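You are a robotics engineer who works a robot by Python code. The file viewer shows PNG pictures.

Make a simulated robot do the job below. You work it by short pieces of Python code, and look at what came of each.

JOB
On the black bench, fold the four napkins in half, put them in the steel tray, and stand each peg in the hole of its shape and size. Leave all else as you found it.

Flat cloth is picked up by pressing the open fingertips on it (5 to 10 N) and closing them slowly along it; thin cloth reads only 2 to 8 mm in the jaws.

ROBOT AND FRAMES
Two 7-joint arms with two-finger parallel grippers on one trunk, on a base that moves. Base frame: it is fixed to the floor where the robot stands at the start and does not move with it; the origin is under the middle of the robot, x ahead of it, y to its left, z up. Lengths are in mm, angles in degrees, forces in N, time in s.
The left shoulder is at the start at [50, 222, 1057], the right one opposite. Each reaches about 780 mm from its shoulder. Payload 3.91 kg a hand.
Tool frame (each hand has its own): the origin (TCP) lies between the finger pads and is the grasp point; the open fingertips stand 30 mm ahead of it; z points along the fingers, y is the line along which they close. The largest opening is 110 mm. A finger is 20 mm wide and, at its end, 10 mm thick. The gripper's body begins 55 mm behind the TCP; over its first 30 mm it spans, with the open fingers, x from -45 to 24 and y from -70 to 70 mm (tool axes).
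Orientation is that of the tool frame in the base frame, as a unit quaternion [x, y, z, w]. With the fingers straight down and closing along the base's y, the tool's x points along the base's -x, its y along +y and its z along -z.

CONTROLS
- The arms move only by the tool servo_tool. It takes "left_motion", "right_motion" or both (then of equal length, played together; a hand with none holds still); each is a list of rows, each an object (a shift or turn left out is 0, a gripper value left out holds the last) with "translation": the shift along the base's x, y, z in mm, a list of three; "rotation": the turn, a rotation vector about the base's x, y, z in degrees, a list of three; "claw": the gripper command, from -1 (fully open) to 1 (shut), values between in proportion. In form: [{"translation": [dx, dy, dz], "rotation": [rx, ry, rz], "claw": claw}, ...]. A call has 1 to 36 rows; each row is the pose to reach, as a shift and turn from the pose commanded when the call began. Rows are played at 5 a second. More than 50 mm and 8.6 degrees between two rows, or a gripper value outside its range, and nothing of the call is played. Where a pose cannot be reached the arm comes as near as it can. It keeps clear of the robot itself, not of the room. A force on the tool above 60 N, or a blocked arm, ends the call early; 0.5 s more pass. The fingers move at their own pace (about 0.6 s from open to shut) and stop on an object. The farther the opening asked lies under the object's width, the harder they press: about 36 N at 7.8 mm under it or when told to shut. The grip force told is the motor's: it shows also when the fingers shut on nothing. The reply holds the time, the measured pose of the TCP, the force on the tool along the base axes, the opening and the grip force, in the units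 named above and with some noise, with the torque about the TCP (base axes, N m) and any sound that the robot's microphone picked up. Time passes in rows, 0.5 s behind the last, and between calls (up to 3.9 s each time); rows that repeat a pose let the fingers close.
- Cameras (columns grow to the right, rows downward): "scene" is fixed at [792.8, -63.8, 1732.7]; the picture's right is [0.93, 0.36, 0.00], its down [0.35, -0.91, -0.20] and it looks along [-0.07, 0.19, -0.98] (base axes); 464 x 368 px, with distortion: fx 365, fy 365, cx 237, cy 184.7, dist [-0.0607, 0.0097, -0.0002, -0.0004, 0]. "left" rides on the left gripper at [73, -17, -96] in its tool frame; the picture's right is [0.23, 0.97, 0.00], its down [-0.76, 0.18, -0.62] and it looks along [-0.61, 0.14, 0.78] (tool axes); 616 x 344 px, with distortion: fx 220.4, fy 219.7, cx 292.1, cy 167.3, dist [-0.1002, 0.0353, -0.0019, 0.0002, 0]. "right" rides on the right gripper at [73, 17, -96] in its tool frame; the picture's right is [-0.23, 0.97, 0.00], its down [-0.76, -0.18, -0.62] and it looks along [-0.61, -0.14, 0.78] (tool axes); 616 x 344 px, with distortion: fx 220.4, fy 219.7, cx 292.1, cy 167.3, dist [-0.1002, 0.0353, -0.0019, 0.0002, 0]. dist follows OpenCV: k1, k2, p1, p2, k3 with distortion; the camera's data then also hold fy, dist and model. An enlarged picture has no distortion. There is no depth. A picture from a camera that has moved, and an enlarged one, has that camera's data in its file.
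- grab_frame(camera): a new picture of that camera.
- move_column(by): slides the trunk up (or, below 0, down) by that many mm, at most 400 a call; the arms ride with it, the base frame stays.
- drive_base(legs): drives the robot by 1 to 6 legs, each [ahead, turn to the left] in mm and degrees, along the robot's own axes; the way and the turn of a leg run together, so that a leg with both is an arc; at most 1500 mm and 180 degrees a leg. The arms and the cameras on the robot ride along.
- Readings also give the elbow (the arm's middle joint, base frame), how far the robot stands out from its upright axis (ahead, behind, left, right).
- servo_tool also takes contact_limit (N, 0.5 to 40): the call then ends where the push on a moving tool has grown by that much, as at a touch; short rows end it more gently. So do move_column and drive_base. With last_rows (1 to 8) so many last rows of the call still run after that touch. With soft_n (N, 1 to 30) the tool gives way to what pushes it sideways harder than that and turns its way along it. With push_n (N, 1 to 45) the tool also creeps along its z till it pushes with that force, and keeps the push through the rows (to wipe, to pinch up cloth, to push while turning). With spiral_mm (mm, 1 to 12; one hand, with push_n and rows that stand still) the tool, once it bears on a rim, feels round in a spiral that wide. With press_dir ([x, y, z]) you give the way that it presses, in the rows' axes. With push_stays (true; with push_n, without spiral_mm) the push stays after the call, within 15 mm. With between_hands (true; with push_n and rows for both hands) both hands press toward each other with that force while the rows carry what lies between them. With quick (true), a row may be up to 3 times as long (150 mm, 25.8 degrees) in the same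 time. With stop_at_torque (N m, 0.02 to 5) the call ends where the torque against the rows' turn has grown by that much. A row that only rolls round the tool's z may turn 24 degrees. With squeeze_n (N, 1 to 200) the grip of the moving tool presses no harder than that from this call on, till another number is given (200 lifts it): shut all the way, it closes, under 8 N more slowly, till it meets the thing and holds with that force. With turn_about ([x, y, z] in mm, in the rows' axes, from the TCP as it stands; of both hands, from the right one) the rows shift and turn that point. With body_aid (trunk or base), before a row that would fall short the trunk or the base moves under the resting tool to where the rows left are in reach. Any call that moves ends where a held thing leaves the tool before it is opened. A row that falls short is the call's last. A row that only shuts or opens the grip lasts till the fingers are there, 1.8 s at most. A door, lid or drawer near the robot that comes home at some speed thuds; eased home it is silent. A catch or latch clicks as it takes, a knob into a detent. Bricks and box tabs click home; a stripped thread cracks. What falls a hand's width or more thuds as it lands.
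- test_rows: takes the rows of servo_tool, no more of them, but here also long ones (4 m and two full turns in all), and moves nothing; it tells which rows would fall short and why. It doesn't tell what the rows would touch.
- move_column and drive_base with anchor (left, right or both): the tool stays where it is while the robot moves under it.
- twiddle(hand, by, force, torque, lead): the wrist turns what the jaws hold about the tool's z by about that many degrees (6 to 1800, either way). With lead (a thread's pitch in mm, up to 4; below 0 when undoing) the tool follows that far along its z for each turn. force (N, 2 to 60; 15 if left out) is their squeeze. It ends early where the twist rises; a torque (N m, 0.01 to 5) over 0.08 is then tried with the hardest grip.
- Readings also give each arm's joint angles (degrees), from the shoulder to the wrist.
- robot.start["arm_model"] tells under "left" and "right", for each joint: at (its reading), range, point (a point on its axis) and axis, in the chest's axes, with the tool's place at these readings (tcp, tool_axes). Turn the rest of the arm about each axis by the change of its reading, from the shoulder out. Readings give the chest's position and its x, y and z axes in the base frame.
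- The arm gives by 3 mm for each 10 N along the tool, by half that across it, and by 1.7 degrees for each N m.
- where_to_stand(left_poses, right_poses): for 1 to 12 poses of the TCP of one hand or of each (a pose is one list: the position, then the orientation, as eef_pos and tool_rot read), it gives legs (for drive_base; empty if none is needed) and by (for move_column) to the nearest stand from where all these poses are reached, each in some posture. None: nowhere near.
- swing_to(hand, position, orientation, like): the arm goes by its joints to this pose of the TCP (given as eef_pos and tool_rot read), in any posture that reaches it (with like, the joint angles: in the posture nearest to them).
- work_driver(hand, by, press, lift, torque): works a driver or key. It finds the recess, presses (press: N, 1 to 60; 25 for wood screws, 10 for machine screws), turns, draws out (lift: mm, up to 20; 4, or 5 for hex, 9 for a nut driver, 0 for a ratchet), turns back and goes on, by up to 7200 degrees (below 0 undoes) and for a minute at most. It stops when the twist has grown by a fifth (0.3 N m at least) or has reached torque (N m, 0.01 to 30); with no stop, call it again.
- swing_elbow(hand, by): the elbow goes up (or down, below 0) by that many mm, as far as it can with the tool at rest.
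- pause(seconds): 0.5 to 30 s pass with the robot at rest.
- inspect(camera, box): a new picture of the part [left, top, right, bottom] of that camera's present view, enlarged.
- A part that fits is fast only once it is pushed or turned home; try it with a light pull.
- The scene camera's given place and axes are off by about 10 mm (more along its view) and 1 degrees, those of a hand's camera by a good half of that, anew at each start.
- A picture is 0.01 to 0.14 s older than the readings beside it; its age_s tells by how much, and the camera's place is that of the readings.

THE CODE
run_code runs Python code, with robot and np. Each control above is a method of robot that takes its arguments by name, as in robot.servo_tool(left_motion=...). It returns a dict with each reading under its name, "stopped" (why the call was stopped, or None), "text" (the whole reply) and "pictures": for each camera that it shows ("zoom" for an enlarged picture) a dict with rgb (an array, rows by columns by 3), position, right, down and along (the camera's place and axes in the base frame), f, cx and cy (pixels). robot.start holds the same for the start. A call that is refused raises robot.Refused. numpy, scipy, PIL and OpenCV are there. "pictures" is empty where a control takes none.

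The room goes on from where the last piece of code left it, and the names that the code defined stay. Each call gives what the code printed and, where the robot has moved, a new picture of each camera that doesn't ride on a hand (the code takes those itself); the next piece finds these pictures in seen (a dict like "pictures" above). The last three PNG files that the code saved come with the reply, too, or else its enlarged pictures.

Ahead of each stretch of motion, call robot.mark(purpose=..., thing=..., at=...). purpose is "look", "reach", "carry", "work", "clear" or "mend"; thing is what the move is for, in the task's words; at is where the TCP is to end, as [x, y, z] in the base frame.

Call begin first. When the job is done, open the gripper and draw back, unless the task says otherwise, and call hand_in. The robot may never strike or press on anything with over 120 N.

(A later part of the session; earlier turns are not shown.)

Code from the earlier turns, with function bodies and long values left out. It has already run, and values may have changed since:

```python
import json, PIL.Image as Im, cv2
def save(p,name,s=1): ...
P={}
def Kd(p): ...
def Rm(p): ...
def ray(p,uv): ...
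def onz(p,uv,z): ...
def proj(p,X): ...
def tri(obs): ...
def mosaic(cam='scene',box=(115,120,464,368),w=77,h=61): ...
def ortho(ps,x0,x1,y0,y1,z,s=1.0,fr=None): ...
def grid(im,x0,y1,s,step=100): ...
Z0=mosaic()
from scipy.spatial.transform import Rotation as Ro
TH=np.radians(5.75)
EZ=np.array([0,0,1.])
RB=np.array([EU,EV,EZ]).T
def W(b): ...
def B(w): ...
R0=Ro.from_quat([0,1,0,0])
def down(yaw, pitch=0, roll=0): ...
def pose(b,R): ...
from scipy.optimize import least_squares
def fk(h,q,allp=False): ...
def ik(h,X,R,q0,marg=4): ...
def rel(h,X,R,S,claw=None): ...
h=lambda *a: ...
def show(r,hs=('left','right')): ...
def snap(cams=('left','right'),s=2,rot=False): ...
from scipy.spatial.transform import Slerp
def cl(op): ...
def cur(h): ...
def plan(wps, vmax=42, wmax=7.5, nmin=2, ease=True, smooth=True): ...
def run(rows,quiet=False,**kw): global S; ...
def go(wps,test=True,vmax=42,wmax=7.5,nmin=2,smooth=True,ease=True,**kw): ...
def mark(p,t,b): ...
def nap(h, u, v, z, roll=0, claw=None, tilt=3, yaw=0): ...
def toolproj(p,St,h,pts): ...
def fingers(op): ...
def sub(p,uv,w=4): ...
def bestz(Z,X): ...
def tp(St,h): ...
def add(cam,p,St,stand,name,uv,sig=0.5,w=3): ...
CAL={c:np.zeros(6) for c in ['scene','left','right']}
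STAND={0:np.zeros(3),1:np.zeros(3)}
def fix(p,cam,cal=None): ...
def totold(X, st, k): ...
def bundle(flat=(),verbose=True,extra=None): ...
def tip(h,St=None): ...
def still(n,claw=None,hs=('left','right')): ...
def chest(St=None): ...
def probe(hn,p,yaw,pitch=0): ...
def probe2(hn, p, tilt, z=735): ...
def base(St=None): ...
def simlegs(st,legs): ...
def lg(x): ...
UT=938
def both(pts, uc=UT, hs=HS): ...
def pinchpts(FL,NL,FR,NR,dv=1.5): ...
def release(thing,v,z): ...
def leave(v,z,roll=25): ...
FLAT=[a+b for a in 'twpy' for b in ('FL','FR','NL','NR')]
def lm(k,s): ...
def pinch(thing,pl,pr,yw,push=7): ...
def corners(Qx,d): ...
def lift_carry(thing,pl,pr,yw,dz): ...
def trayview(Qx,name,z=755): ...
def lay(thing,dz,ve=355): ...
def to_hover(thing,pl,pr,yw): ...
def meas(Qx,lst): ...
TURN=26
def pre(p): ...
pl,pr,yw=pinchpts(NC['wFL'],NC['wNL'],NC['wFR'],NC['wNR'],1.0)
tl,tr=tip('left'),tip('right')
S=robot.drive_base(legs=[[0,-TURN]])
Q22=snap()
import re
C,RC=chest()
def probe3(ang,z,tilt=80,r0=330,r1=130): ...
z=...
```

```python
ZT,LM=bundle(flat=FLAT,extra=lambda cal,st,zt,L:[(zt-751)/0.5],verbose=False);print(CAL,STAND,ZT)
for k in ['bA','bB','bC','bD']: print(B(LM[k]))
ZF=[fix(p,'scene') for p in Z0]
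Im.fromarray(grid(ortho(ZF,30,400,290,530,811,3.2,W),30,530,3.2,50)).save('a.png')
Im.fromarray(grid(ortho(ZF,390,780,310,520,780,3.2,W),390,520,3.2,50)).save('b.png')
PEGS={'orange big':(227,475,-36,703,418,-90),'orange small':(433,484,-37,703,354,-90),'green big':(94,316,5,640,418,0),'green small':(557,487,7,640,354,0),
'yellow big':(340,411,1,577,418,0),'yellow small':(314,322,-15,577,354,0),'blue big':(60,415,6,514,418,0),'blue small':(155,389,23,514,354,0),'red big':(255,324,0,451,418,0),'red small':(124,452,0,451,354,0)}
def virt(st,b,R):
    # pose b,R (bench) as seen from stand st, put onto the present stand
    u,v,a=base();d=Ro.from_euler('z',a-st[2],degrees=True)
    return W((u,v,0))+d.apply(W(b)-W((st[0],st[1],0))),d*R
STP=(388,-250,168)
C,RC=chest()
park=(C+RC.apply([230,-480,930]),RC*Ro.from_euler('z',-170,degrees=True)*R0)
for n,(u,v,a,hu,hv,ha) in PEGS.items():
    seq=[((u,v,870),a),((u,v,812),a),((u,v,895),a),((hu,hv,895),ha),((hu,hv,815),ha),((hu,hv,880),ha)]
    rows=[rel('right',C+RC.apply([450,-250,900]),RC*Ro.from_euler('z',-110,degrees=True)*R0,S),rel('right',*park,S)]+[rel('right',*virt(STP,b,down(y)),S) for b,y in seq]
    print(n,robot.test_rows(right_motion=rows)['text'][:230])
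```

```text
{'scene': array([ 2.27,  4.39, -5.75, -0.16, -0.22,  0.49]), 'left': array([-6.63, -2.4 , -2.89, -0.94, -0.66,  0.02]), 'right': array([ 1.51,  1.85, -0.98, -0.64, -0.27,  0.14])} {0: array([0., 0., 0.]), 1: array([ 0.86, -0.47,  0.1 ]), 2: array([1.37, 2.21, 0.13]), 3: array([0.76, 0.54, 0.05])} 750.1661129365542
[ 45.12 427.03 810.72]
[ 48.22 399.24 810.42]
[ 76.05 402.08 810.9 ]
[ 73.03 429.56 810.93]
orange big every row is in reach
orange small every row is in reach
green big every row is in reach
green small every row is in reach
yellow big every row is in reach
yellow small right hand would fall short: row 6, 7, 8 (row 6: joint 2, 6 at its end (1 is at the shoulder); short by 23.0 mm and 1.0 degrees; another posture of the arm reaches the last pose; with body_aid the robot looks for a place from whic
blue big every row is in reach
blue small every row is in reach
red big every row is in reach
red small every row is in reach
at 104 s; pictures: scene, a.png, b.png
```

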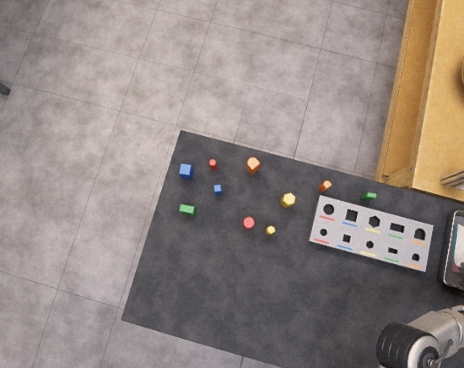

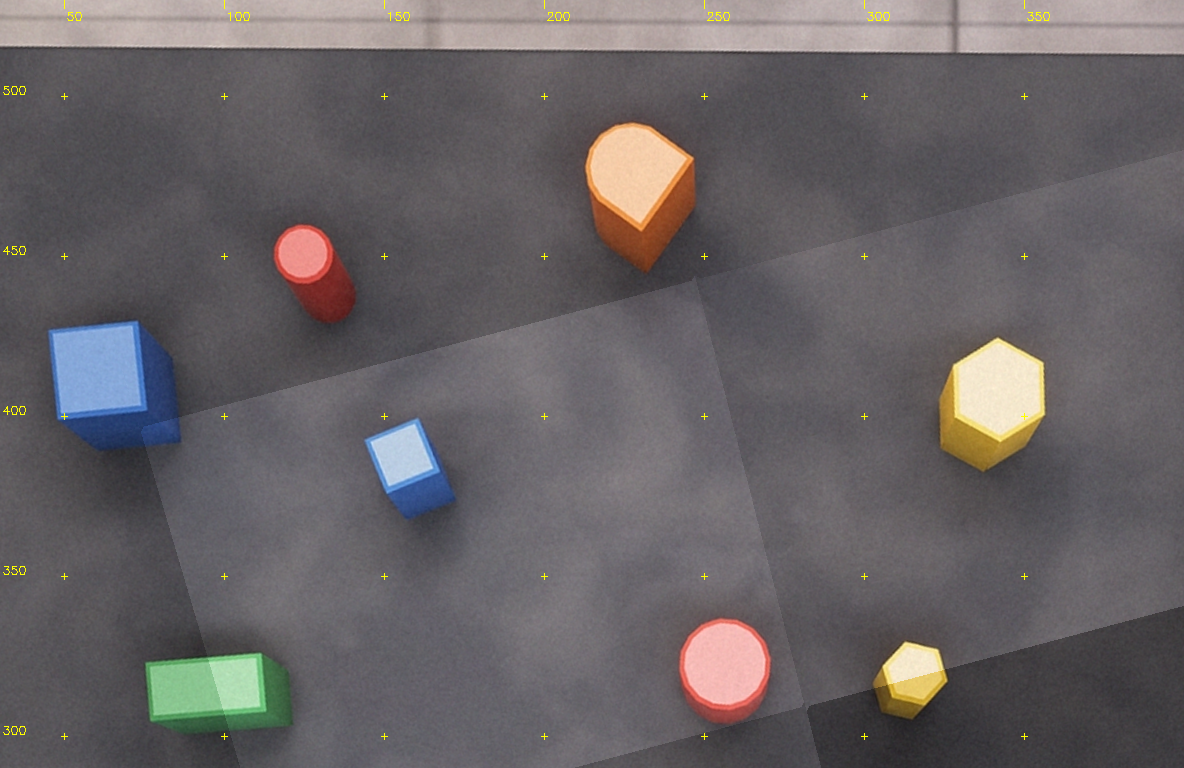

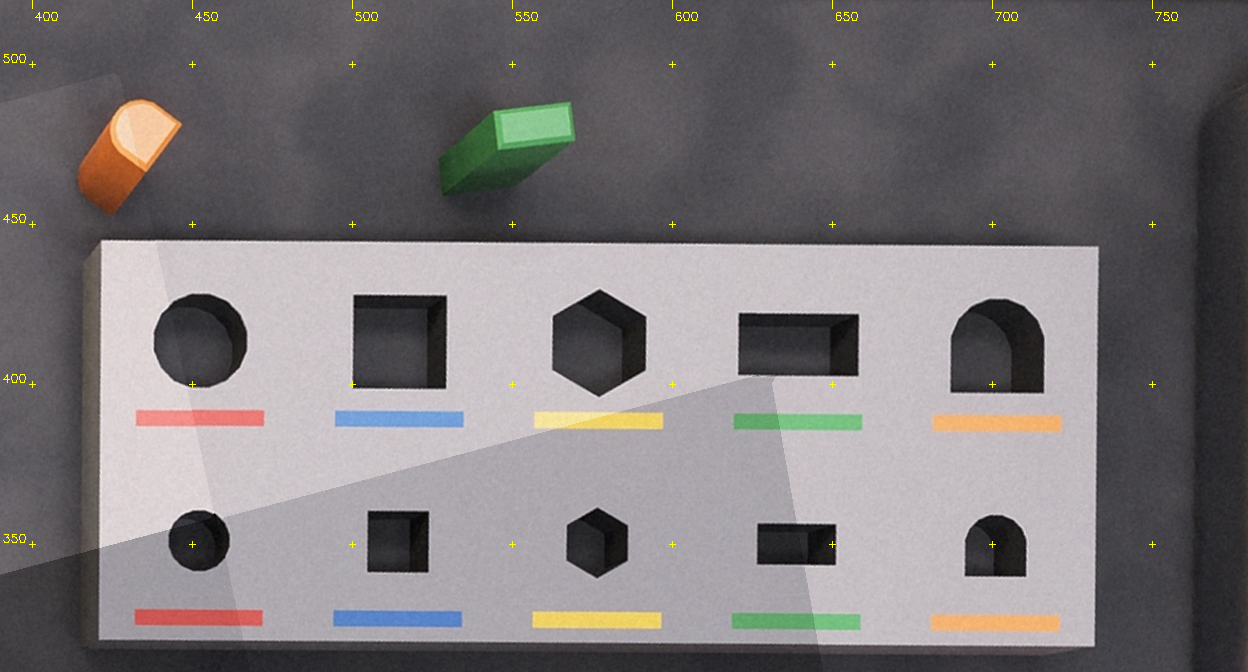

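```python
for STP in [(336,-258,155),(355,-255,160)]:
  print(STP)
  for n,(u,v,a,hu,hv,ha) in PEGS.items():
    seq=[((u,v,870),a),((u,v,812),a),((u,v,895),a),((hu,hv,895),ha),((hu,hv,815),ha),((hu,hv,880),ha)]
    rows=[rel('right',C+RC.apply([450,-250,900]),RC*Ro.from_euler('z',-110,degrees=True)*R0,S),rel('right',*park,S)]+[rel('right',*virt(STP,b,down(y)),S) for b,y in seq]
    t=robot.test_rows(right_motion=rows)['text']
    if 'every row' not in t: print(n,t[:230])
# slab thickness from the first pictures
p=fix(P['left'],'left');a=onz(p,(299.5,133),750)
for dz in (0,15,20,25,30,40): print(dz,proj(p,a-[0,0,dz]))
Im.fromarray(np.asarray(P['left']['rgb']).astype(np.uint8)[115:145,270:310]).resize((800,600),Im.BICUBIC).save('a.png')
```

```text
(336, -258, 155)
(355, -255, 160)
0 [299.51 133.  ]
15 [299.36 128.86]
20 [299.31 127.53]
25 [299.26 126.23]
30 [299.21 124.95]
40 [299.12 122.47]
at 104 s; pictures: scene, a.png
```

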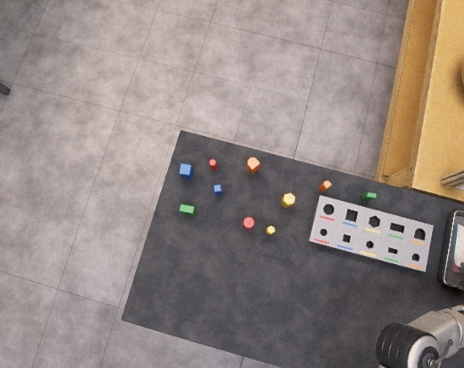

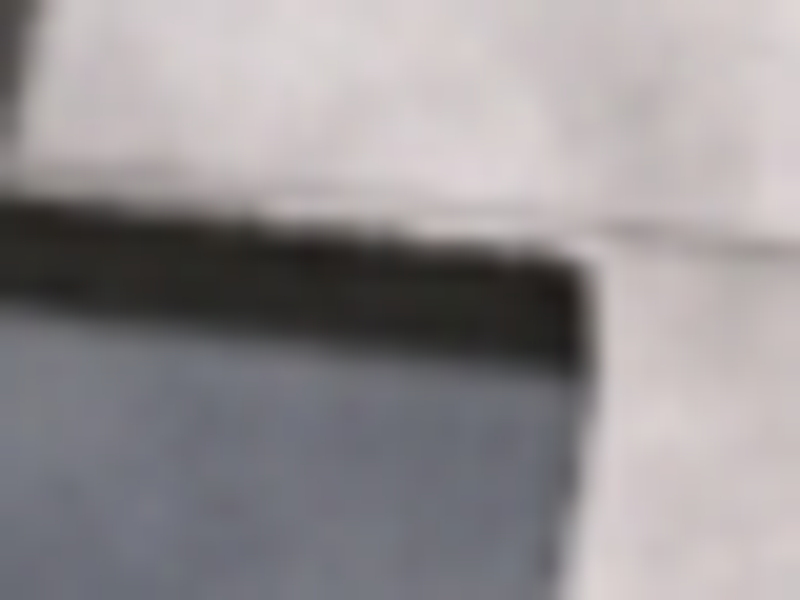

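```python
release('white napkin',355,776)
go(leave(355,776),vmax=18,quiet=True)
Q24=snap();S24=S
z=robot.inspect(camera='scene',box=[400,205,464,295])['pictures']['zoom'];save(z,'b.png',2)
```

```text
at 106 s; pictures: scene, left.png, right.png, b.png
```

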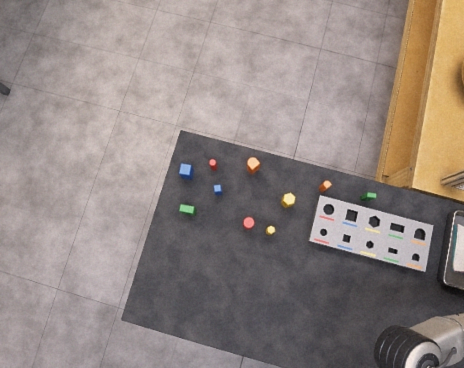

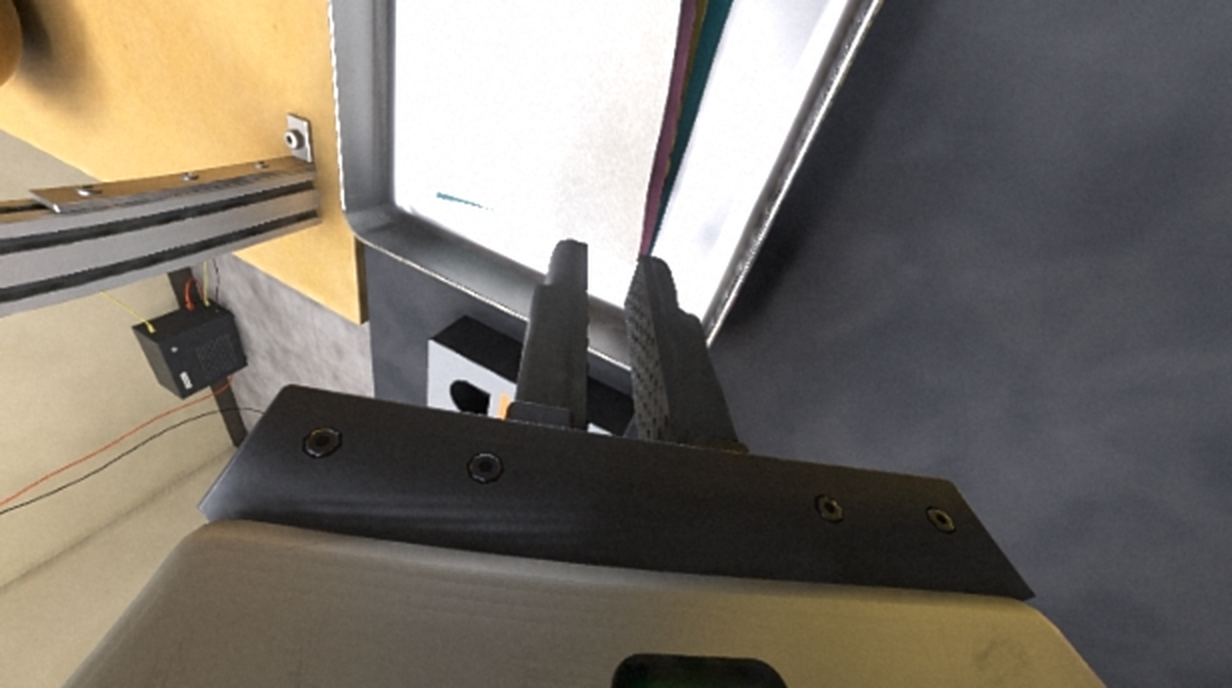

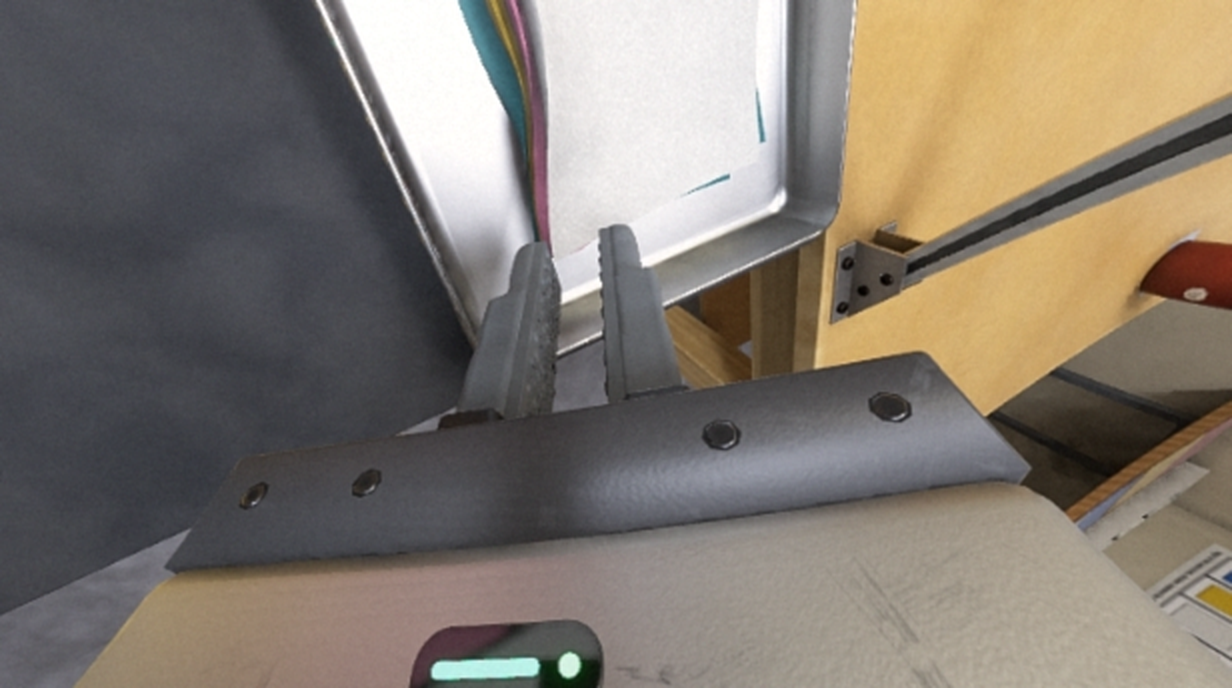

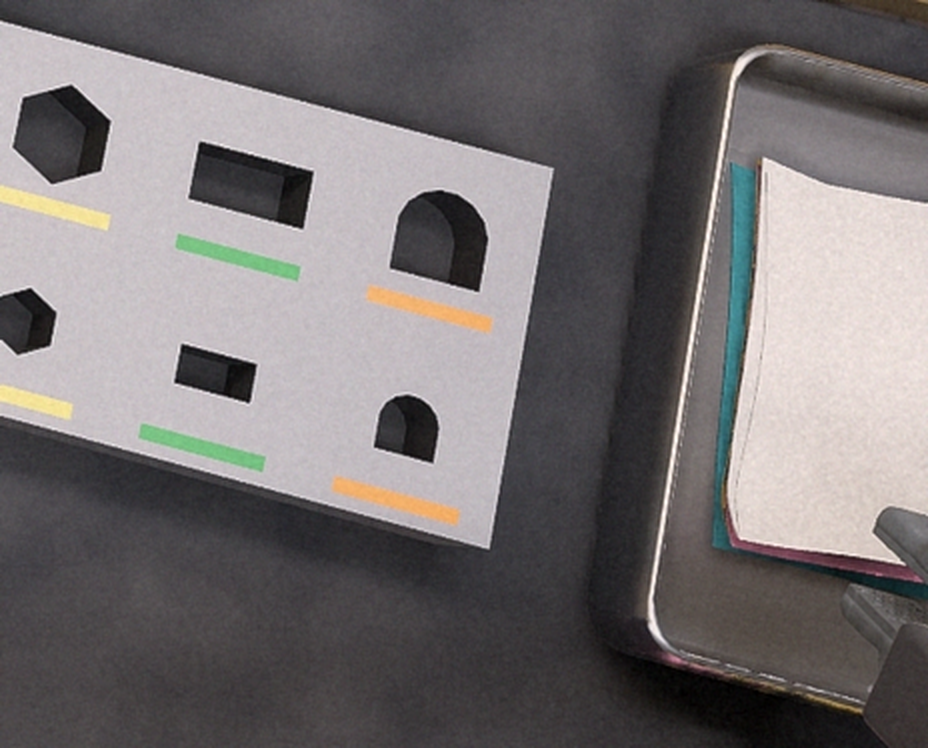

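```python
C,RC=chest()
pR=(C+RC.apply([230,-480,930]),RC*Ro.from_euler('z',-170,degrees=True)*R0,cl(48))
pL=(C+RC.apply([390,190,960]),RC*Ro.from_euler('z',75,degrees=True)*R0,-1)
mark('clear','white napkin',tuple(B(pR[0])))
XR,RR=cur('right');XL,RL=cur('left')
mid=lambda X,R,p,f,dz:(X+(p[0]-X)*f+[0,0,dz],Slerp([0,1],Ro.concatenate([R,p[1]]))(f),None)
go({'left':[mid(XL,RL,pL,0.35,20),pL],'right':[mid(XR,RR,pR,0.35,30),pR]},vmax=42)
st=base();goal=np.array([340,-256,156])
def lg(x): return [[-65*np.radians(x[0]-st[2]),x[0]-st[2]],[x[1],0],[480*np.radians(x[0]-goal[2]),goal[2]-x[0]]]
s=least_squares(lambda x:(simlegs(st,lg(x))-goal)[:2],[180,340]);legs=[[float(a),float(b)] for a,b in lg(s.x)];print(legs,simlegs(st,legs))
# clearance of the hip corners along the way
worst=-1e9;cur_=np.array(st)
for d,t in legs:
    for f in np.linspace(0,1,20):
        u,v,a=simlegs(cur_,[[d*f,t*f]]);a=np.radians(a)
        worst=max(worst,max(v+x*np.sin(a)+y*np.cos(a) for x,y in [(140,205),(140,-205),(-290,-205),(-290,205)]))
    cur_=simlegs(cur_,[[d,t]]);print(cur_,worst)
```

```text
t 109.2 stopped None
left B [698.1 185.1 959.6] F [1.0, -0.8, 0.3] M [0.37, 0.04, 0.0] op 109.8 gf 0.1 q [ 118.   48. -106.  113.  -71.   88.  -43.]
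right B [1329.3  -88.1  930.2] F [2.6, 1.1, -0.7] M [-0.19, 0.42, -0.11] op 46.7 gf 0.1 q [101. 113. -84. 121. -85. 106.  -2.]
base [ 817. -231.] 80.2 out [460.0, 290.0, 500.0, 560.0] chest z 1056.0
left joints allow a turn about the tool's z of: [130.0, -230.0]
right joints allow a turn about the tool's z of: [170.0, -170.0]
[[-111.47154520937738, 98.25921655844729], [357.8207180006157, 0.0], [187.73501363392208, -22.409216558447298]] [ 340. -256.  156.]
[ 879.59 -307.25  178.41] -44.40684528519276
[ 521.91 -297.31  178.41] -44.40684528519276
[ 340. -256.  156.] -11.780051152678425
at 109 s; pictures: scene
```

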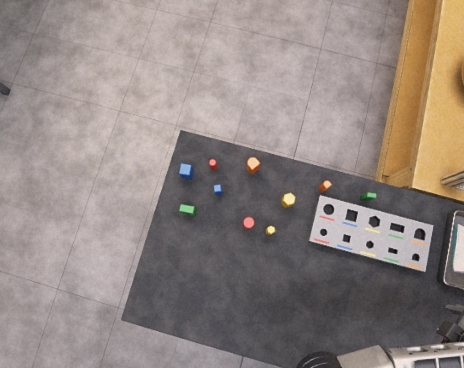

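```python
mark('reach','big orange peg',(227,475,870))
S=robot.drive_base(legs=[legs[0],[legs[1][0]-60,0]]);show(S,[])
st=base()
def lg2(x): return [[x[0],0],[x[1],goal[2]-st[2]],[x[2],0]]
s=least_squares(lambda x:np.r_[(simlegs(st,lg2(x))-goal)[:2],0.01*(x[2])],[60,190,0],bounds=([0,20,-0.01],[400,400,200]));l2=[[float(a),float(b)] for a,b in lg2(s.x) if abs(a)>3 or abs(b)>0.5];print(l2,simlegs(st,l2))
S=robot.drive_base(legs=l2);show(S)
Q25=snap(('right',));S25=S
```

```text
t 115.6 stopped None
base [ 577. -303.] -180.8 out [460.0, 290.0, 500.0, 560.0] chest z 1056.1
[[136.86615408365512, 0.0], [20.000000000002142, 336.85], [110.71940304232997, 0.0]] [ 340.   -256.03  156.  ]
Traceback (most recent call last):
  File "code44", line 7, in <module>
    S=robot.drive_base(legs=l2);show(S)
Refused: 336.85 is not a number from -180 to 180
at 116 s; pictures: scene
```

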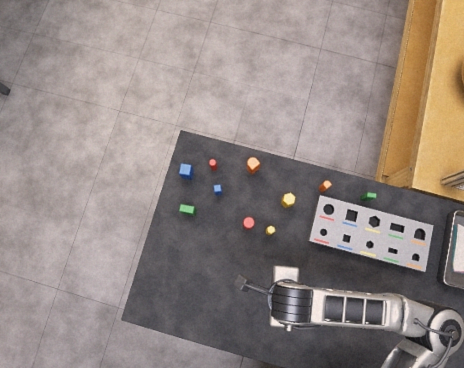

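```python
def base(St=None):
    St=St or S;x,y,hd=St['robot x, y, heading'];b=B([x,y,0]);return b[0],b[1],(hd-np.degrees(TH)+90)%360-90
st=base()
s=least_squares(lambda x:np.r_[(simlegs(st,lg2(x))-goal)[:2],0.01*(x[2])],[60,190,0],bounds=([0,20,-0.01],[400,400,200]));l2=[[float(a),float(b)] for a,b in lg2(s.x) if abs(a)>3 or abs(b)>0.5];print(st,l2,simlegs(st,l2))
assert all(abs(b)<30 for a,b in l2)
S=robot.drive_base(legs=l2);show(S)
Q25=snap(('right',));S25=S
```

```text
(np.float64(576.6646888728351), np.float64(-302.7984422139523), np.float64(179.14999999999998)) [[26.009247686531438, 0.0], [217.1848806141487, -23.149999999999977]] [ 340. -256.  156.]
t 118.0 stopped None
left B [ -90.3 -264.3  959.5] F [0.5, 0.5, -0.7] M [-0.04, 0.07, 0.01] op 109.8 gf 0.0 q [ 118.   48. -106.  113.  -71.   88.  -43.]
right B [330.2 279.6 930.3] F [-0.4, 1.2, 0.3] M [-0.36, -0.03, 0.01] op 46.7 gf 0.1 q [100. 113. -84. 121. -85. 106.  -2.]
base [ 338. -258.] 155.8 out [460.0, 290.0, 500.0, 560.0] chest z 1056.1
at 118 s; pictures: scene, right.png
```

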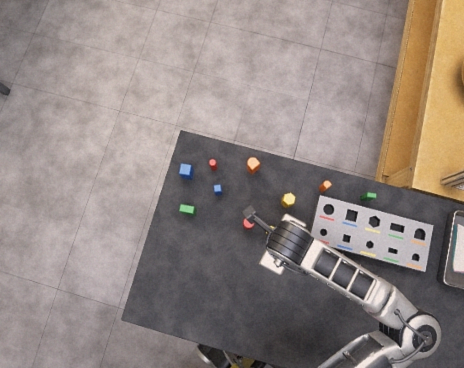

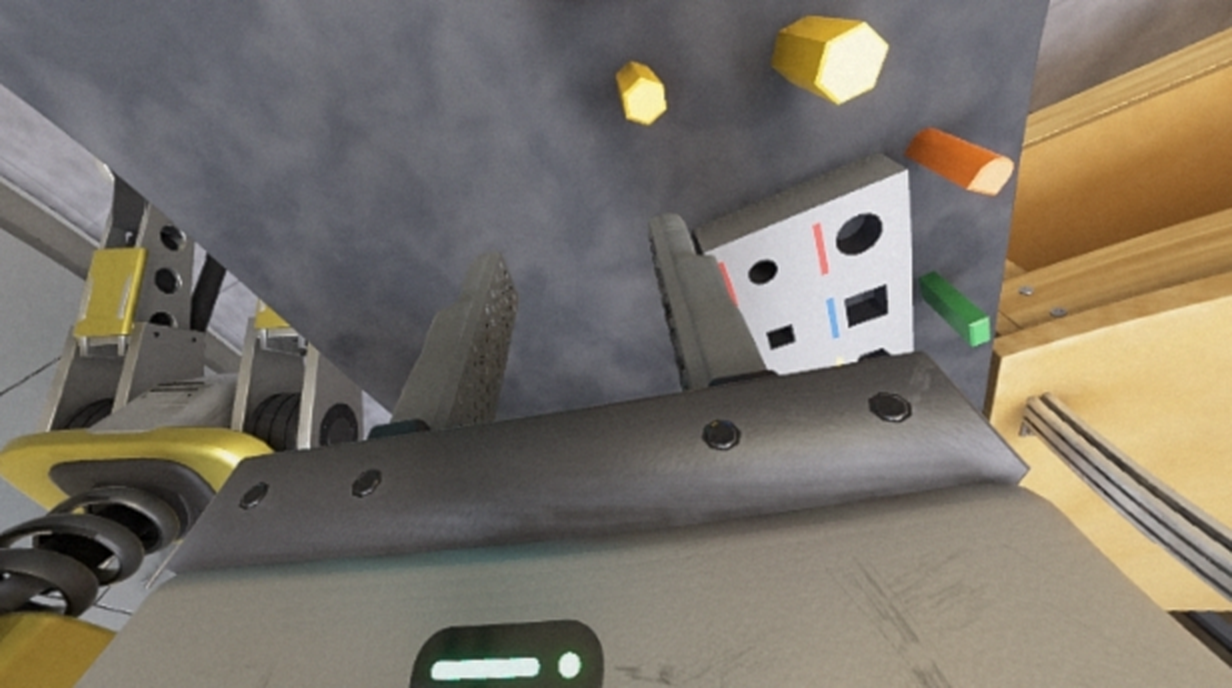

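```python
from scipy.ndimage import map_coordinates, gaussian_filter
def outline(kind,a,b=None,n=8,trim=0.15):
    # points and outward normals; a: width (x), b: length (y)
    b=a if b is None else b;P_,N_=[],[]
    def seg(p,q):
        p,q=np.array(p,float),np.array(q,float);d=(q-p)/np.linalg.norm(q-p)
        for t in np.linspace(trim,1-trim,n): P_.append(p+(q-p)*t);N_.append([d[1],-d[0]])
    def arc(c,r,a0,a1,m):
        for t in np.linspace(a0,a1,m): nn=np.array([np.cos(t),np.sin(t)]);P_.append(np.array(c)+r*nn);N_.append(nn)
    if kind=='rect':
        V=[(-a/2,-b/2),(a/2,-b/2),(a/2,b/2),(-a/2,b/2)]
        for i in range(4): seg(V[i],V[(i+1)%4])
    elif kind=='hex':
        r=a/np.sqrt(3);V=[(r*np.cos(t),r*np.sin(t)) for t in np.radians(30+60*np.arange(6))]
        for i in range(6): seg(V[i],V[(i+1)%6])
    elif kind=='round': arc((0,0),a/2,0,2*np.pi*(1-1/(4*n)),4*n)
    elif kind=='D':
        seg((-a/2,0),(-a/2,-a/2));seg((-a/2,-a/2),(a/2,-a/2));seg((a/2,-a/2),(a/2,0));arc((0,0),a/2*0.995,0.1,np.pi-0.1,2*n)
    return np.array(P_),np.array(N_)
def place(Pn,c,yaw,z):
    a=np.radians(yaw);R=np.array([[np.cos(a),-np.sin(a)],[np.sin(a),np.cos(a)]])
    p=Pn[0]@R.T+c;n=Pn[1]@R.T
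    return W(np.c_[p,np.full(len(p),z)]),np.c_[n,np.zeros(len(n))]@RB.T
_G={}
def gray(p):
    k=id(p['rgb'])
    if k not in _G: _G[k]=(p['rgb'],gaussian_filter(np.asarray(p['rgb']).astype(float),(0.7,0.7,0)))
    return _G[k][1]
def findedge(p,X,N,rng,pol):
    # pol=+1: brighter inside; -1: darker inside; 0: any colour step
    uv=proj(p,X);T=np.cross(N,EZ) if not isinstance(N,tuple) else N[1];N=N if not isinstance(N,tuple) else N[0]
    t=proj(p,X+0.3*T)-uv;t/=np.linalg.norm(t,axis=1,keepdims=True);n=np.c_[t[:,1],-t[:,0]]
    dn=proj(p,X+0.3*N)-uv;sg=np.sign((dn*n).sum(1));n*=sg[:,None]
    s=np.arange(-rng-1,rng+1.01,0.25);G=gray(p);H,Wd=G.shape[:2]
    pr=0
    for k in (-1.5,0,1.5):
        q=uv[:,None]+s[None,:,None]*n[:,None]+k*t[:,None]
        pr=pr+np.stack([map_coordinates(G[...,c],[q[...,1],q[...,0]],order=1,mode='nearest') for c in range(3)],-1)/3
    d=pr[:,8:]-pr[:,:-8];sc=s[4:-4]
    g=np.linalg.norm(d,axis=2)/1.73 if pol==0 else -pol*d.mean(2)
    i=g.argmax(1);st=g[np.arange(len(i)),i];off=np.zeros(len(i))
    for j in range(len(i)):
        lo,hi=max(0,i[j]-5),min(len(sc),i[j]+6);w=np.clip(g[j,lo:hi]-0.6*st[j],0,None);off[j]=(w*sc[lo:hi]).sum()/max(w.sum(),1e-9)
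    e=uv+off[:,None]*n
    ok=(st>7)&(i>0)&(i<len(sc)-1)&(e[:,0]>2)&(e[:,0]<Wd-3)&(e[:,1]>2)&(e[:,1]<H-3)
    return e,n,ok
def fitshape(p,kind,c,yaw,size,z,pol,free=(1,1,1,1,1),rngs=(8,4,2.5),mask=None):
    x=np.array([c[0],c[1],yaw,size[0],size[1]],float);fr=np.array(free,bool)
    if kind=='round': fr[2]=False
    if kind!='rect': fr[4]=False
    def mod(x): return place(outline(kind,x[3],x[4]),x[:2],x[2],z)
    for rng in rngs:
        X,N=mod(x);e,n,ok=findedge(p,X,N,rng,pol)
        if mask is not None: ok&=mask(X,N)
        def f(y):
            xx=x.copy();xx[fr]=y;return ((proj(p,mod(xx)[0])-e)*n).sum(1)[ok]
        s=least_squares(f,x[fr],loss='cauchy',f_scale=max(0.4,rng/6));x[fr]=s.x
    return x,np.median(np.abs(s.fun)),(e[ok],n[ok],ok)
KIND={'orange':'D','green':'rect','yellow':'hex','blue':'rect','red':'round'}
def size0(n,off):
    col,sz=n.split();s=28 if sz=='big' else 18
    if col=='green': return np.array([36,18.] if sz=='big' else [23.4,11.7])+off
    return np.array([s,s])+off
PG0={'orange big':(227.3,477,54),'orange small':(434,478.5,53),'green big':(94.5,315.5,4.5),'green small':(547,473.5,6),'yellow big':(342,408,1),'yellow small':(315.5,319.5,13),'blue big':(60.5,415,6),'blue small':(155.5,388,22),'red big':(256.5,322.5,0),'red small':(125,451,0)}
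PG0['orange small']=(428,471,53)
HL0={c+' '+s:(452.4+62.3*i-0.3*j,413.8-0.4*i-62.5*j,-0.4) for i,c in enumerate(['red','blue','yellow','green','orange']) for j,s in enumerate(['big','small'])}
PG,HL,SE={}, {},{}
tiles=[]
def tile(p,e,c,w=110,s=2):
    uv=proj(p,c);im=cv2.getRectSubPix(np.asarray(p['rgb']).astype(np.uint8),(w,w),(float(uv[0]),float(uv[1])));im=cv2.resize(im,None,fx=s,fy=s,interpolation=cv2.INTER_CUBIC)
    for q in e: 
        a=(q-uv+(w-1)/2+0.5)*s-0.5;cv2.circle(im,(int(round(a[0])),int(round(a[1]))),1,(0,255,255),-1)
    return im
for n,(u,v,a) in PG0.items():
    m,p,uv=bestz(ZF,W((u,v,812)));x,r,E=fitshape(p,KIND[n.split()[0]],(u,v),a,size0(n,-3),812,1,rngs=(5,3,2));PG[n]=x;SE['p',n]=(Z0[[id(q) for q in ZF].index(id(p))],E)
    print(n,x,round(r,2),E[2].sum(),round(m));tiles.append(tile(p,E[0],W((*x[:2],812))))
for n,(u,v,a) in HL0.items():
    m,p,uv=bestz(ZF,W((u,v,780)));x,r,E=fitshape(p,KIND[n.split()[0]],(u,v),a,size0(n,1),780,-1);HL[n]=x;SE['h',n]=(Z0[[id(q) for q in ZF].index(id(p))],E)
    print('hole',n,x,round(r,2),E[2].sum(),round(m));tiles.append(tile(p,E[0],W((*x[:2],780))))
Im.fromarray(np.vstack([np.hstack(tiles[i:i+5]) for i in range(0,20,5)])).save('a.png')
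```

```text
orange big [227.12 477.17  54.35  28.25  25.  ] 0.08 40 50
orange small [427.67 471.08  53.08  18.17  15.  ] 0.11 40 30
green big [3849.51  647.24    4.92 7573.52 -250.22] 0.03 8 32
green small [546.27 473.25   6.73  22.64   9.91] 0.06 32 134
yellow big [341.95 408.12   1.57  28.16  25.  ] 0.03 48 158
yellow small [315.75 319.44  16.76  18.18  15.  ] 0.06 48 31
blue big [ 61.11 415.11   5.91  27.02  26.21] 0.06 32 41
blue small [156.02 388.6   22.18  16.7   16.32] 0.03 32 93
red big [256.4  322.59   0.    25.27  25.  ] 0.07 32 73
red small [124.58 450.85   0.    15.26  15.  ] 0.07 29 116
hole red big [452.45 413.68  -0.4   29.34  29.  ] 0.19 32 40
hole red small [452.14 351.3   -0.4   19.21  19.  ] 0.1 32 40
hole blue big [514.8  413.3   -0.47  29.17  29.19] 0.02 32 118
hole blue small [514.25 350.87  -0.44  19.07  19.1 ] 0.03 32 78
hole yellow big [577.11 412.91  -0.53  29.17  29.  ] 0.04 48 81
hole yellow small [576.49 350.48  -0.44  19.1   19.  ] 0.03 48 115
hole green big [639.37 412.46  -0.37  37.57  19.31] 0.03 32 49
hole green small [638.76 350.09  -0.36  24.5   12.76] 0.02 32 40
hole orange big [701.59 412.04  -0.45  29.27  29.  ] 0.12 40 52
hole orange small [701.01 349.62  -0.4   19.15  19.  ] 0.07 40 171
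at 118 s; pictures: a.png
```

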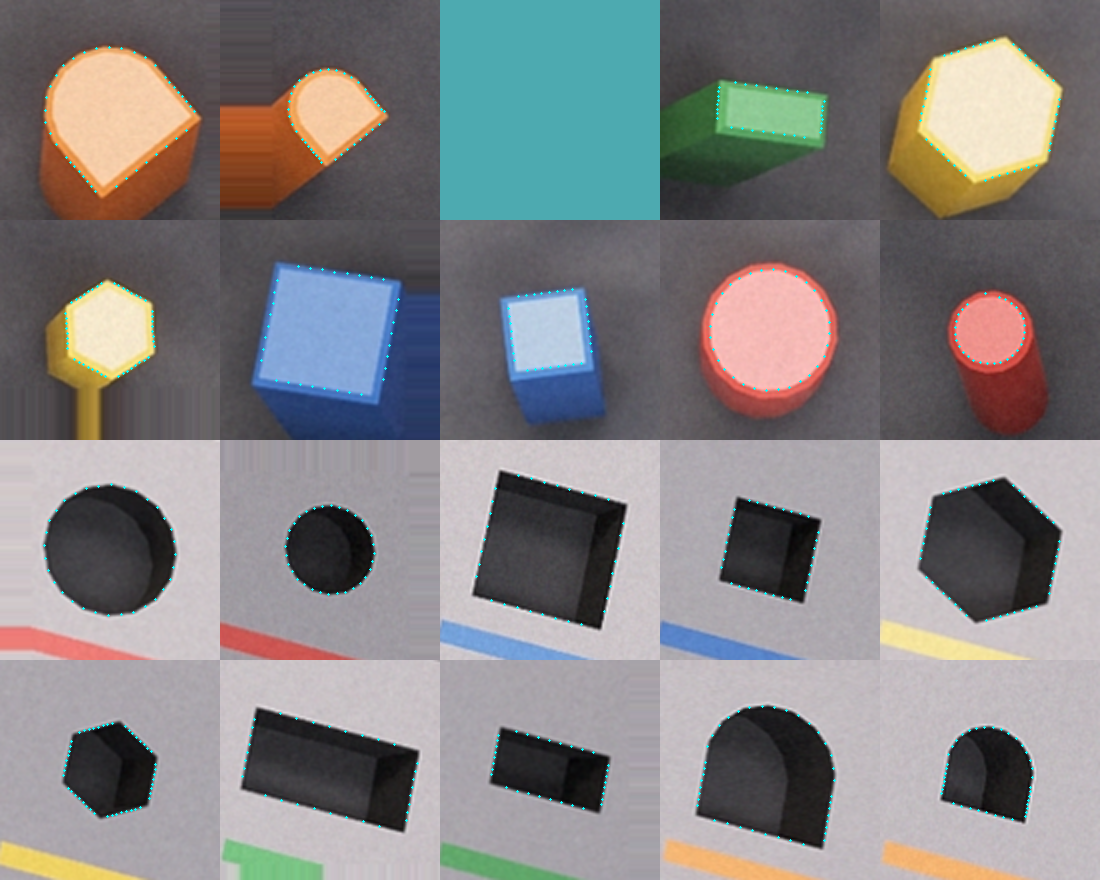

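```python
CH={'orange':2,'yellow':2,'blue':0,'green':0,'red':1}
def chan(p,n):
    q=dict(p);q['rgb']=np.repeat(np.asarray(p['rgb'])[...,CH[n.split()[0]]][...,None],3,2);return q
def kind(n): return KIND[n.split()[0]]
SZ={n:size0(n,0) for n in PG0};SZ['green big']=np.array([36.4,18.1]);SZ['green small']=np.array([23.3,11.6])
PG0['green big']=(94.5,315.5,4.9)
EO=[] # edge observations
Zraw={id(a):b for a,b in zip(ZF,Z0)}
tiles=[]
for n in PG0:
    u,v,a=PG0[n] if n=='green big' else PG[n][:3]
    m,p,uv=bestz(ZF,W((u,v,812)));x,r,E=fitshape(chan(p,n),kind(n),(u,v),a,SZ[n]-2.8,812,1,rngs=(3,2,2));PG[n]=x
    EO.append(dict(cam='scene',p=Zraw[id(p)],key=('p',n),E=E,pose=None));print(n,x,round(r,2),E[2].sum());tiles.append(tile(p,E[0],W((*x[:2],812))))
for n in HL0: EO.append(dict(cam='scene',p=SE['h',n][0],key=('h',n),E=SE['h',n][1],pose=None))
Im.fromarray(np.vstack([np.hstack(tiles[i:i+5]) for i in range(0,10,5)])).save('a.png')
def zoomat(cam,X,p0,w=124):
    uv=proj(fix(p0,cam),X);hh=w*344/616
    x0=int(np.clip(uv[0]-w/2,0,616-w));y0=int(np.clip(uv[1]-hh/2,0,344-hh))
    return robot.inspect(camera=cam,box=[x0,y0,x0+w,int(y0+hh)])['pictures']['zoom']
tiles=[]
for key in [('p','yellow small'),('p','yellow big'),('p','orange small'),('p','green small'),('h','red big'),('h','red small'),('h','blue big'),('h','blue small')]:
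    t,n=key;x=(PG if t=='p' else HL)[n];z=812 if t=='p' else 780
    zp=zoomat('right',W((*x[:2],z)),Q25['right']);p=fix(zp,'right')
    X,N=place(outline(kind(n),x[3],x[4]),x[:2],x[2],z);tiles.append(tile(p,proj(p,X),W((*x[:2],z)),220,1))
Im.fromarray(np.vstack([np.hstack(tiles[i:i+4]) for i in range(0,8,4)])).save('b.png')
```

```text
orange big [227.1  477.61  54.03  25.22  25.2 ] 0.09 40
orange small [427.97 471.52  53.09  15.13  15.2 ] 0.06 40
green big [13174.35  1436.84     4.07 26292.86    15.44] 0.07 4
green small [546.27 472.67   6.98  22.51   8.73] 0.03 32
numpy/_core/fromnumeric.py:3860: RuntimeWarning: Mean of empty slice.
  return _methods._mean(a, axis=axis, dtype=dtype,
numpy/_core/_methods.py:144: RuntimeWarning: invalid value encountered in scalar divide
  ret = ret.dtype.type(ret / rcount)
yellow big [-17166.17   9886.        1.57  34508.41     25.2 ] nan 0
yellow small [315.79 319.55  17.01  15.05  15.2 ] 0.04 43
blue big [ 60.34 414.51   5.92  25.05  25.14] 0.04 32
blue small [155.52 387.77  22.34  15.06  15.16] 0.03 32
red big [256.4  322.57   0.    25.23  25.2 ] 0.06 32
red small [124.61 450.8    0.    15.16  15.2 ] 0.05 32
at 118 s; pictures: a.png, b.png
```

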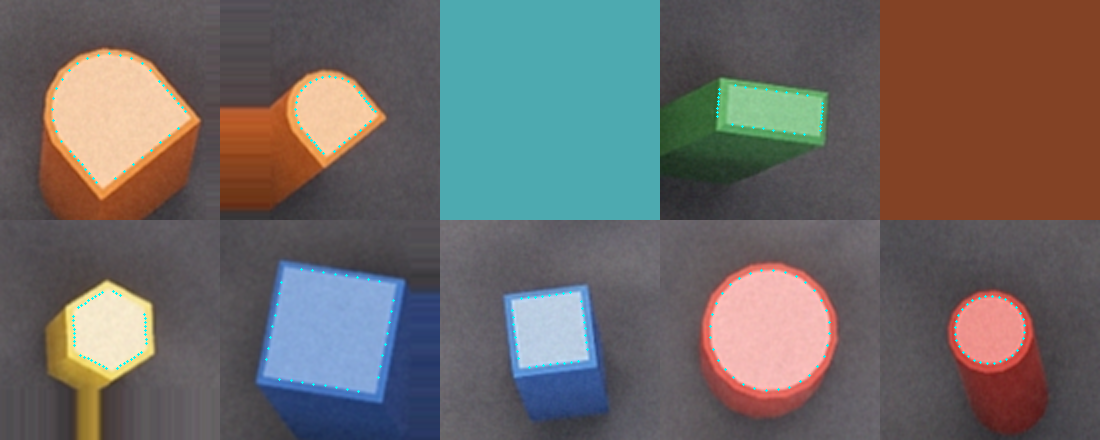

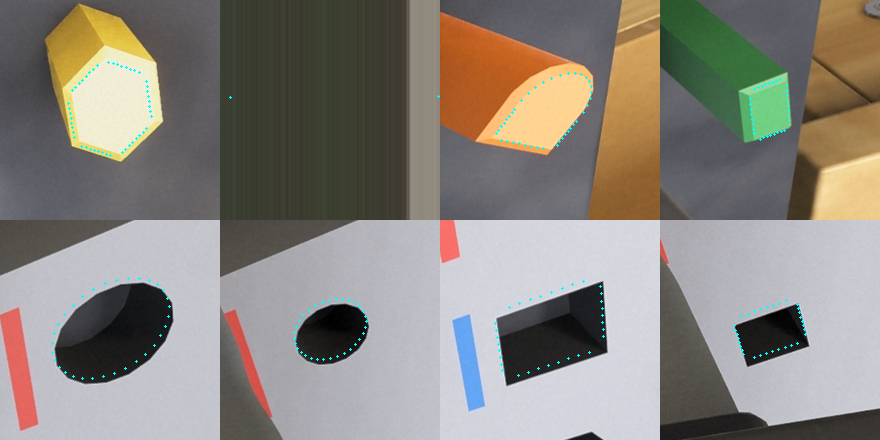

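```python
SZ['green big']=np.array([36.4,18.2]);SZ['green small']=np.array([23.4,11.7])
PG['green big']=np.array([94.5,315.5,4.9,0,0]);PG['yellow big']=np.array([342,408.1,1.57,0,0])
EO=[o for o in EO if o['key'][0]=='h'];tiles=[]
for n in PG0:
    u,v,a=PG[n][:3]
    m,p,uv=bestz(ZF,W((u,v,812)));x,r,E=fitshape(chan(p,n),kind(n),(u,v),a,SZ[n]-2.85,812,1,free=(1,1,1,0,0),rngs=(4,3,2));PG[n]=x
    EO.append(dict(cam='scene',p=Zraw[id(p)],key=('p',n),E=E,pose=None));print(n,x,round(r,2),E[2].sum());tiles.append(tile(p,E[0],W((*x[:2],812))))
Im.fromarray(np.vstack([np.hstack(tiles[i:i+5]) for i in range(0,10,5)])).save('a.png')
ZP,ZB=812.,780.
POSES=[] # (X,R) of the right tool for each picture set
def observe(keys,St=None,rngs=(9,5,3),w=124,name='b.png',mask=None,keep=True):
    St=St or S;p0=robot.grab_frame(camera='right')['pictures']['right'];POSES.append(tp(St,'right'));tiles=[];out={}
    for key in keys:
        t,n=key;x=(PG if t=='p' else HL)[n];z=ZP if t=='p' else ZB
        zp=zoomat('right',W((*x[:2],z)),p0,w);p=fix(zp,'right')
        try:
            y,r,E=fitshape(chan(p,n) if t=='p' else p,kind(n),x[:2],x[2],SZ[n]+(-2.85 if t=='p' else 1.2),z,1 if t=='p' else -1,free=(1,1,1,0,0),rngs=rngs,mask=mask)
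        except Exception as ex: print(key,'failed',ex);continue
        good=r<0.6 and E[2].mean()>0.45 and np.linalg.norm(y[:2]-x[:2])<5
        print(key,y[:3],'diff',y[:3]-x[:3],'res %.2f'%r,'%d/%d'%(E[2].sum(),len(E[2])),'' if good else 'BAD')
        if good:
            out[key]=y
            if keep: EO.append(dict(cam='right',p=zp,key=key,E=E,pose=len(POSES)-1))
        tiles.append(tile(p,E[0],W((*x[:2],z)),300,1))
    while len(tiles)%4: tiles.append(np.zeros_like(tiles[0]))
    Im.fromarray(np.vstack([np.hstack(tiles[i:i+4]) for i in range(0,len(tiles),4)])).save(name)
    return out,p0
_=observe([('p','yellow small'),('p','yellow big'),('p','orange small'),('p','green small'),('h','red big'),('h','red small'),('h','blue big'),('h','blue small')],rngs=(12,6,3))
```

```text
orange big [227.1  477.61  54.04  25.15  25.15] 0.09 40
orange small [427.97 471.52  53.06  15.15  15.15] 0.08 40
green big [ 94.21 315.48   4.85  33.55  15.35] 0.11 23
green small [547.28 472.79   7.02  20.55   8.85] 0.1 32
yellow big [342.04 408.37   1.44  25.15  25.15] 0.08 32
yellow small [315.77 319.6   17.07  15.15  15.15] 0.07 33
blue big [ 60.34 414.51   5.92  25.15  25.15] 0.07 32
blue small [155.52 387.77  22.33  15.15  15.15] 0.04 32
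red big [256.4  322.57   0.    25.15  25.15] 0.1 32
red small [124.61 450.8    0.    15.15  15.15] 0.05 32
('p', 'yellow small') [315.67 320.41  17.06] diff [-0.1   0.81 -0.  ] res 0.38 48/48 
('p', 'yellow big') [342.07 408.71   1.47] diff [0.02 0.34 0.03] res 0.53 48/48 
('p', 'orange small') [427.78 471.27  53.09] diff [-0.19 -0.25  0.03] res 0.19 38/40 
('p', 'green small') [546.91 473.09   6.83] diff [-0.37  0.29 -0.19] res 0.10 24/32 
('h', 'red big') [454.44 414.43  -0.4 ] diff [1.99 0.74 0.  ] res 0.87 32/32 BAD
('h', 'red small') [453.97 351.45  -0.4 ] diff [1.82 0.15 0.  ] res 0.27 32/32 
('h', 'blue big') [517.51 413.91  -0.61] diff [ 2.71  0.61 -0.15] res 0.29 32/32 
('h', 'blue small') [517.05 350.96  -0.54] diff [ 2.8   0.09 -0.1 ] res 0.10 32/32
at 118 s; pictures: a.png, b.png
```

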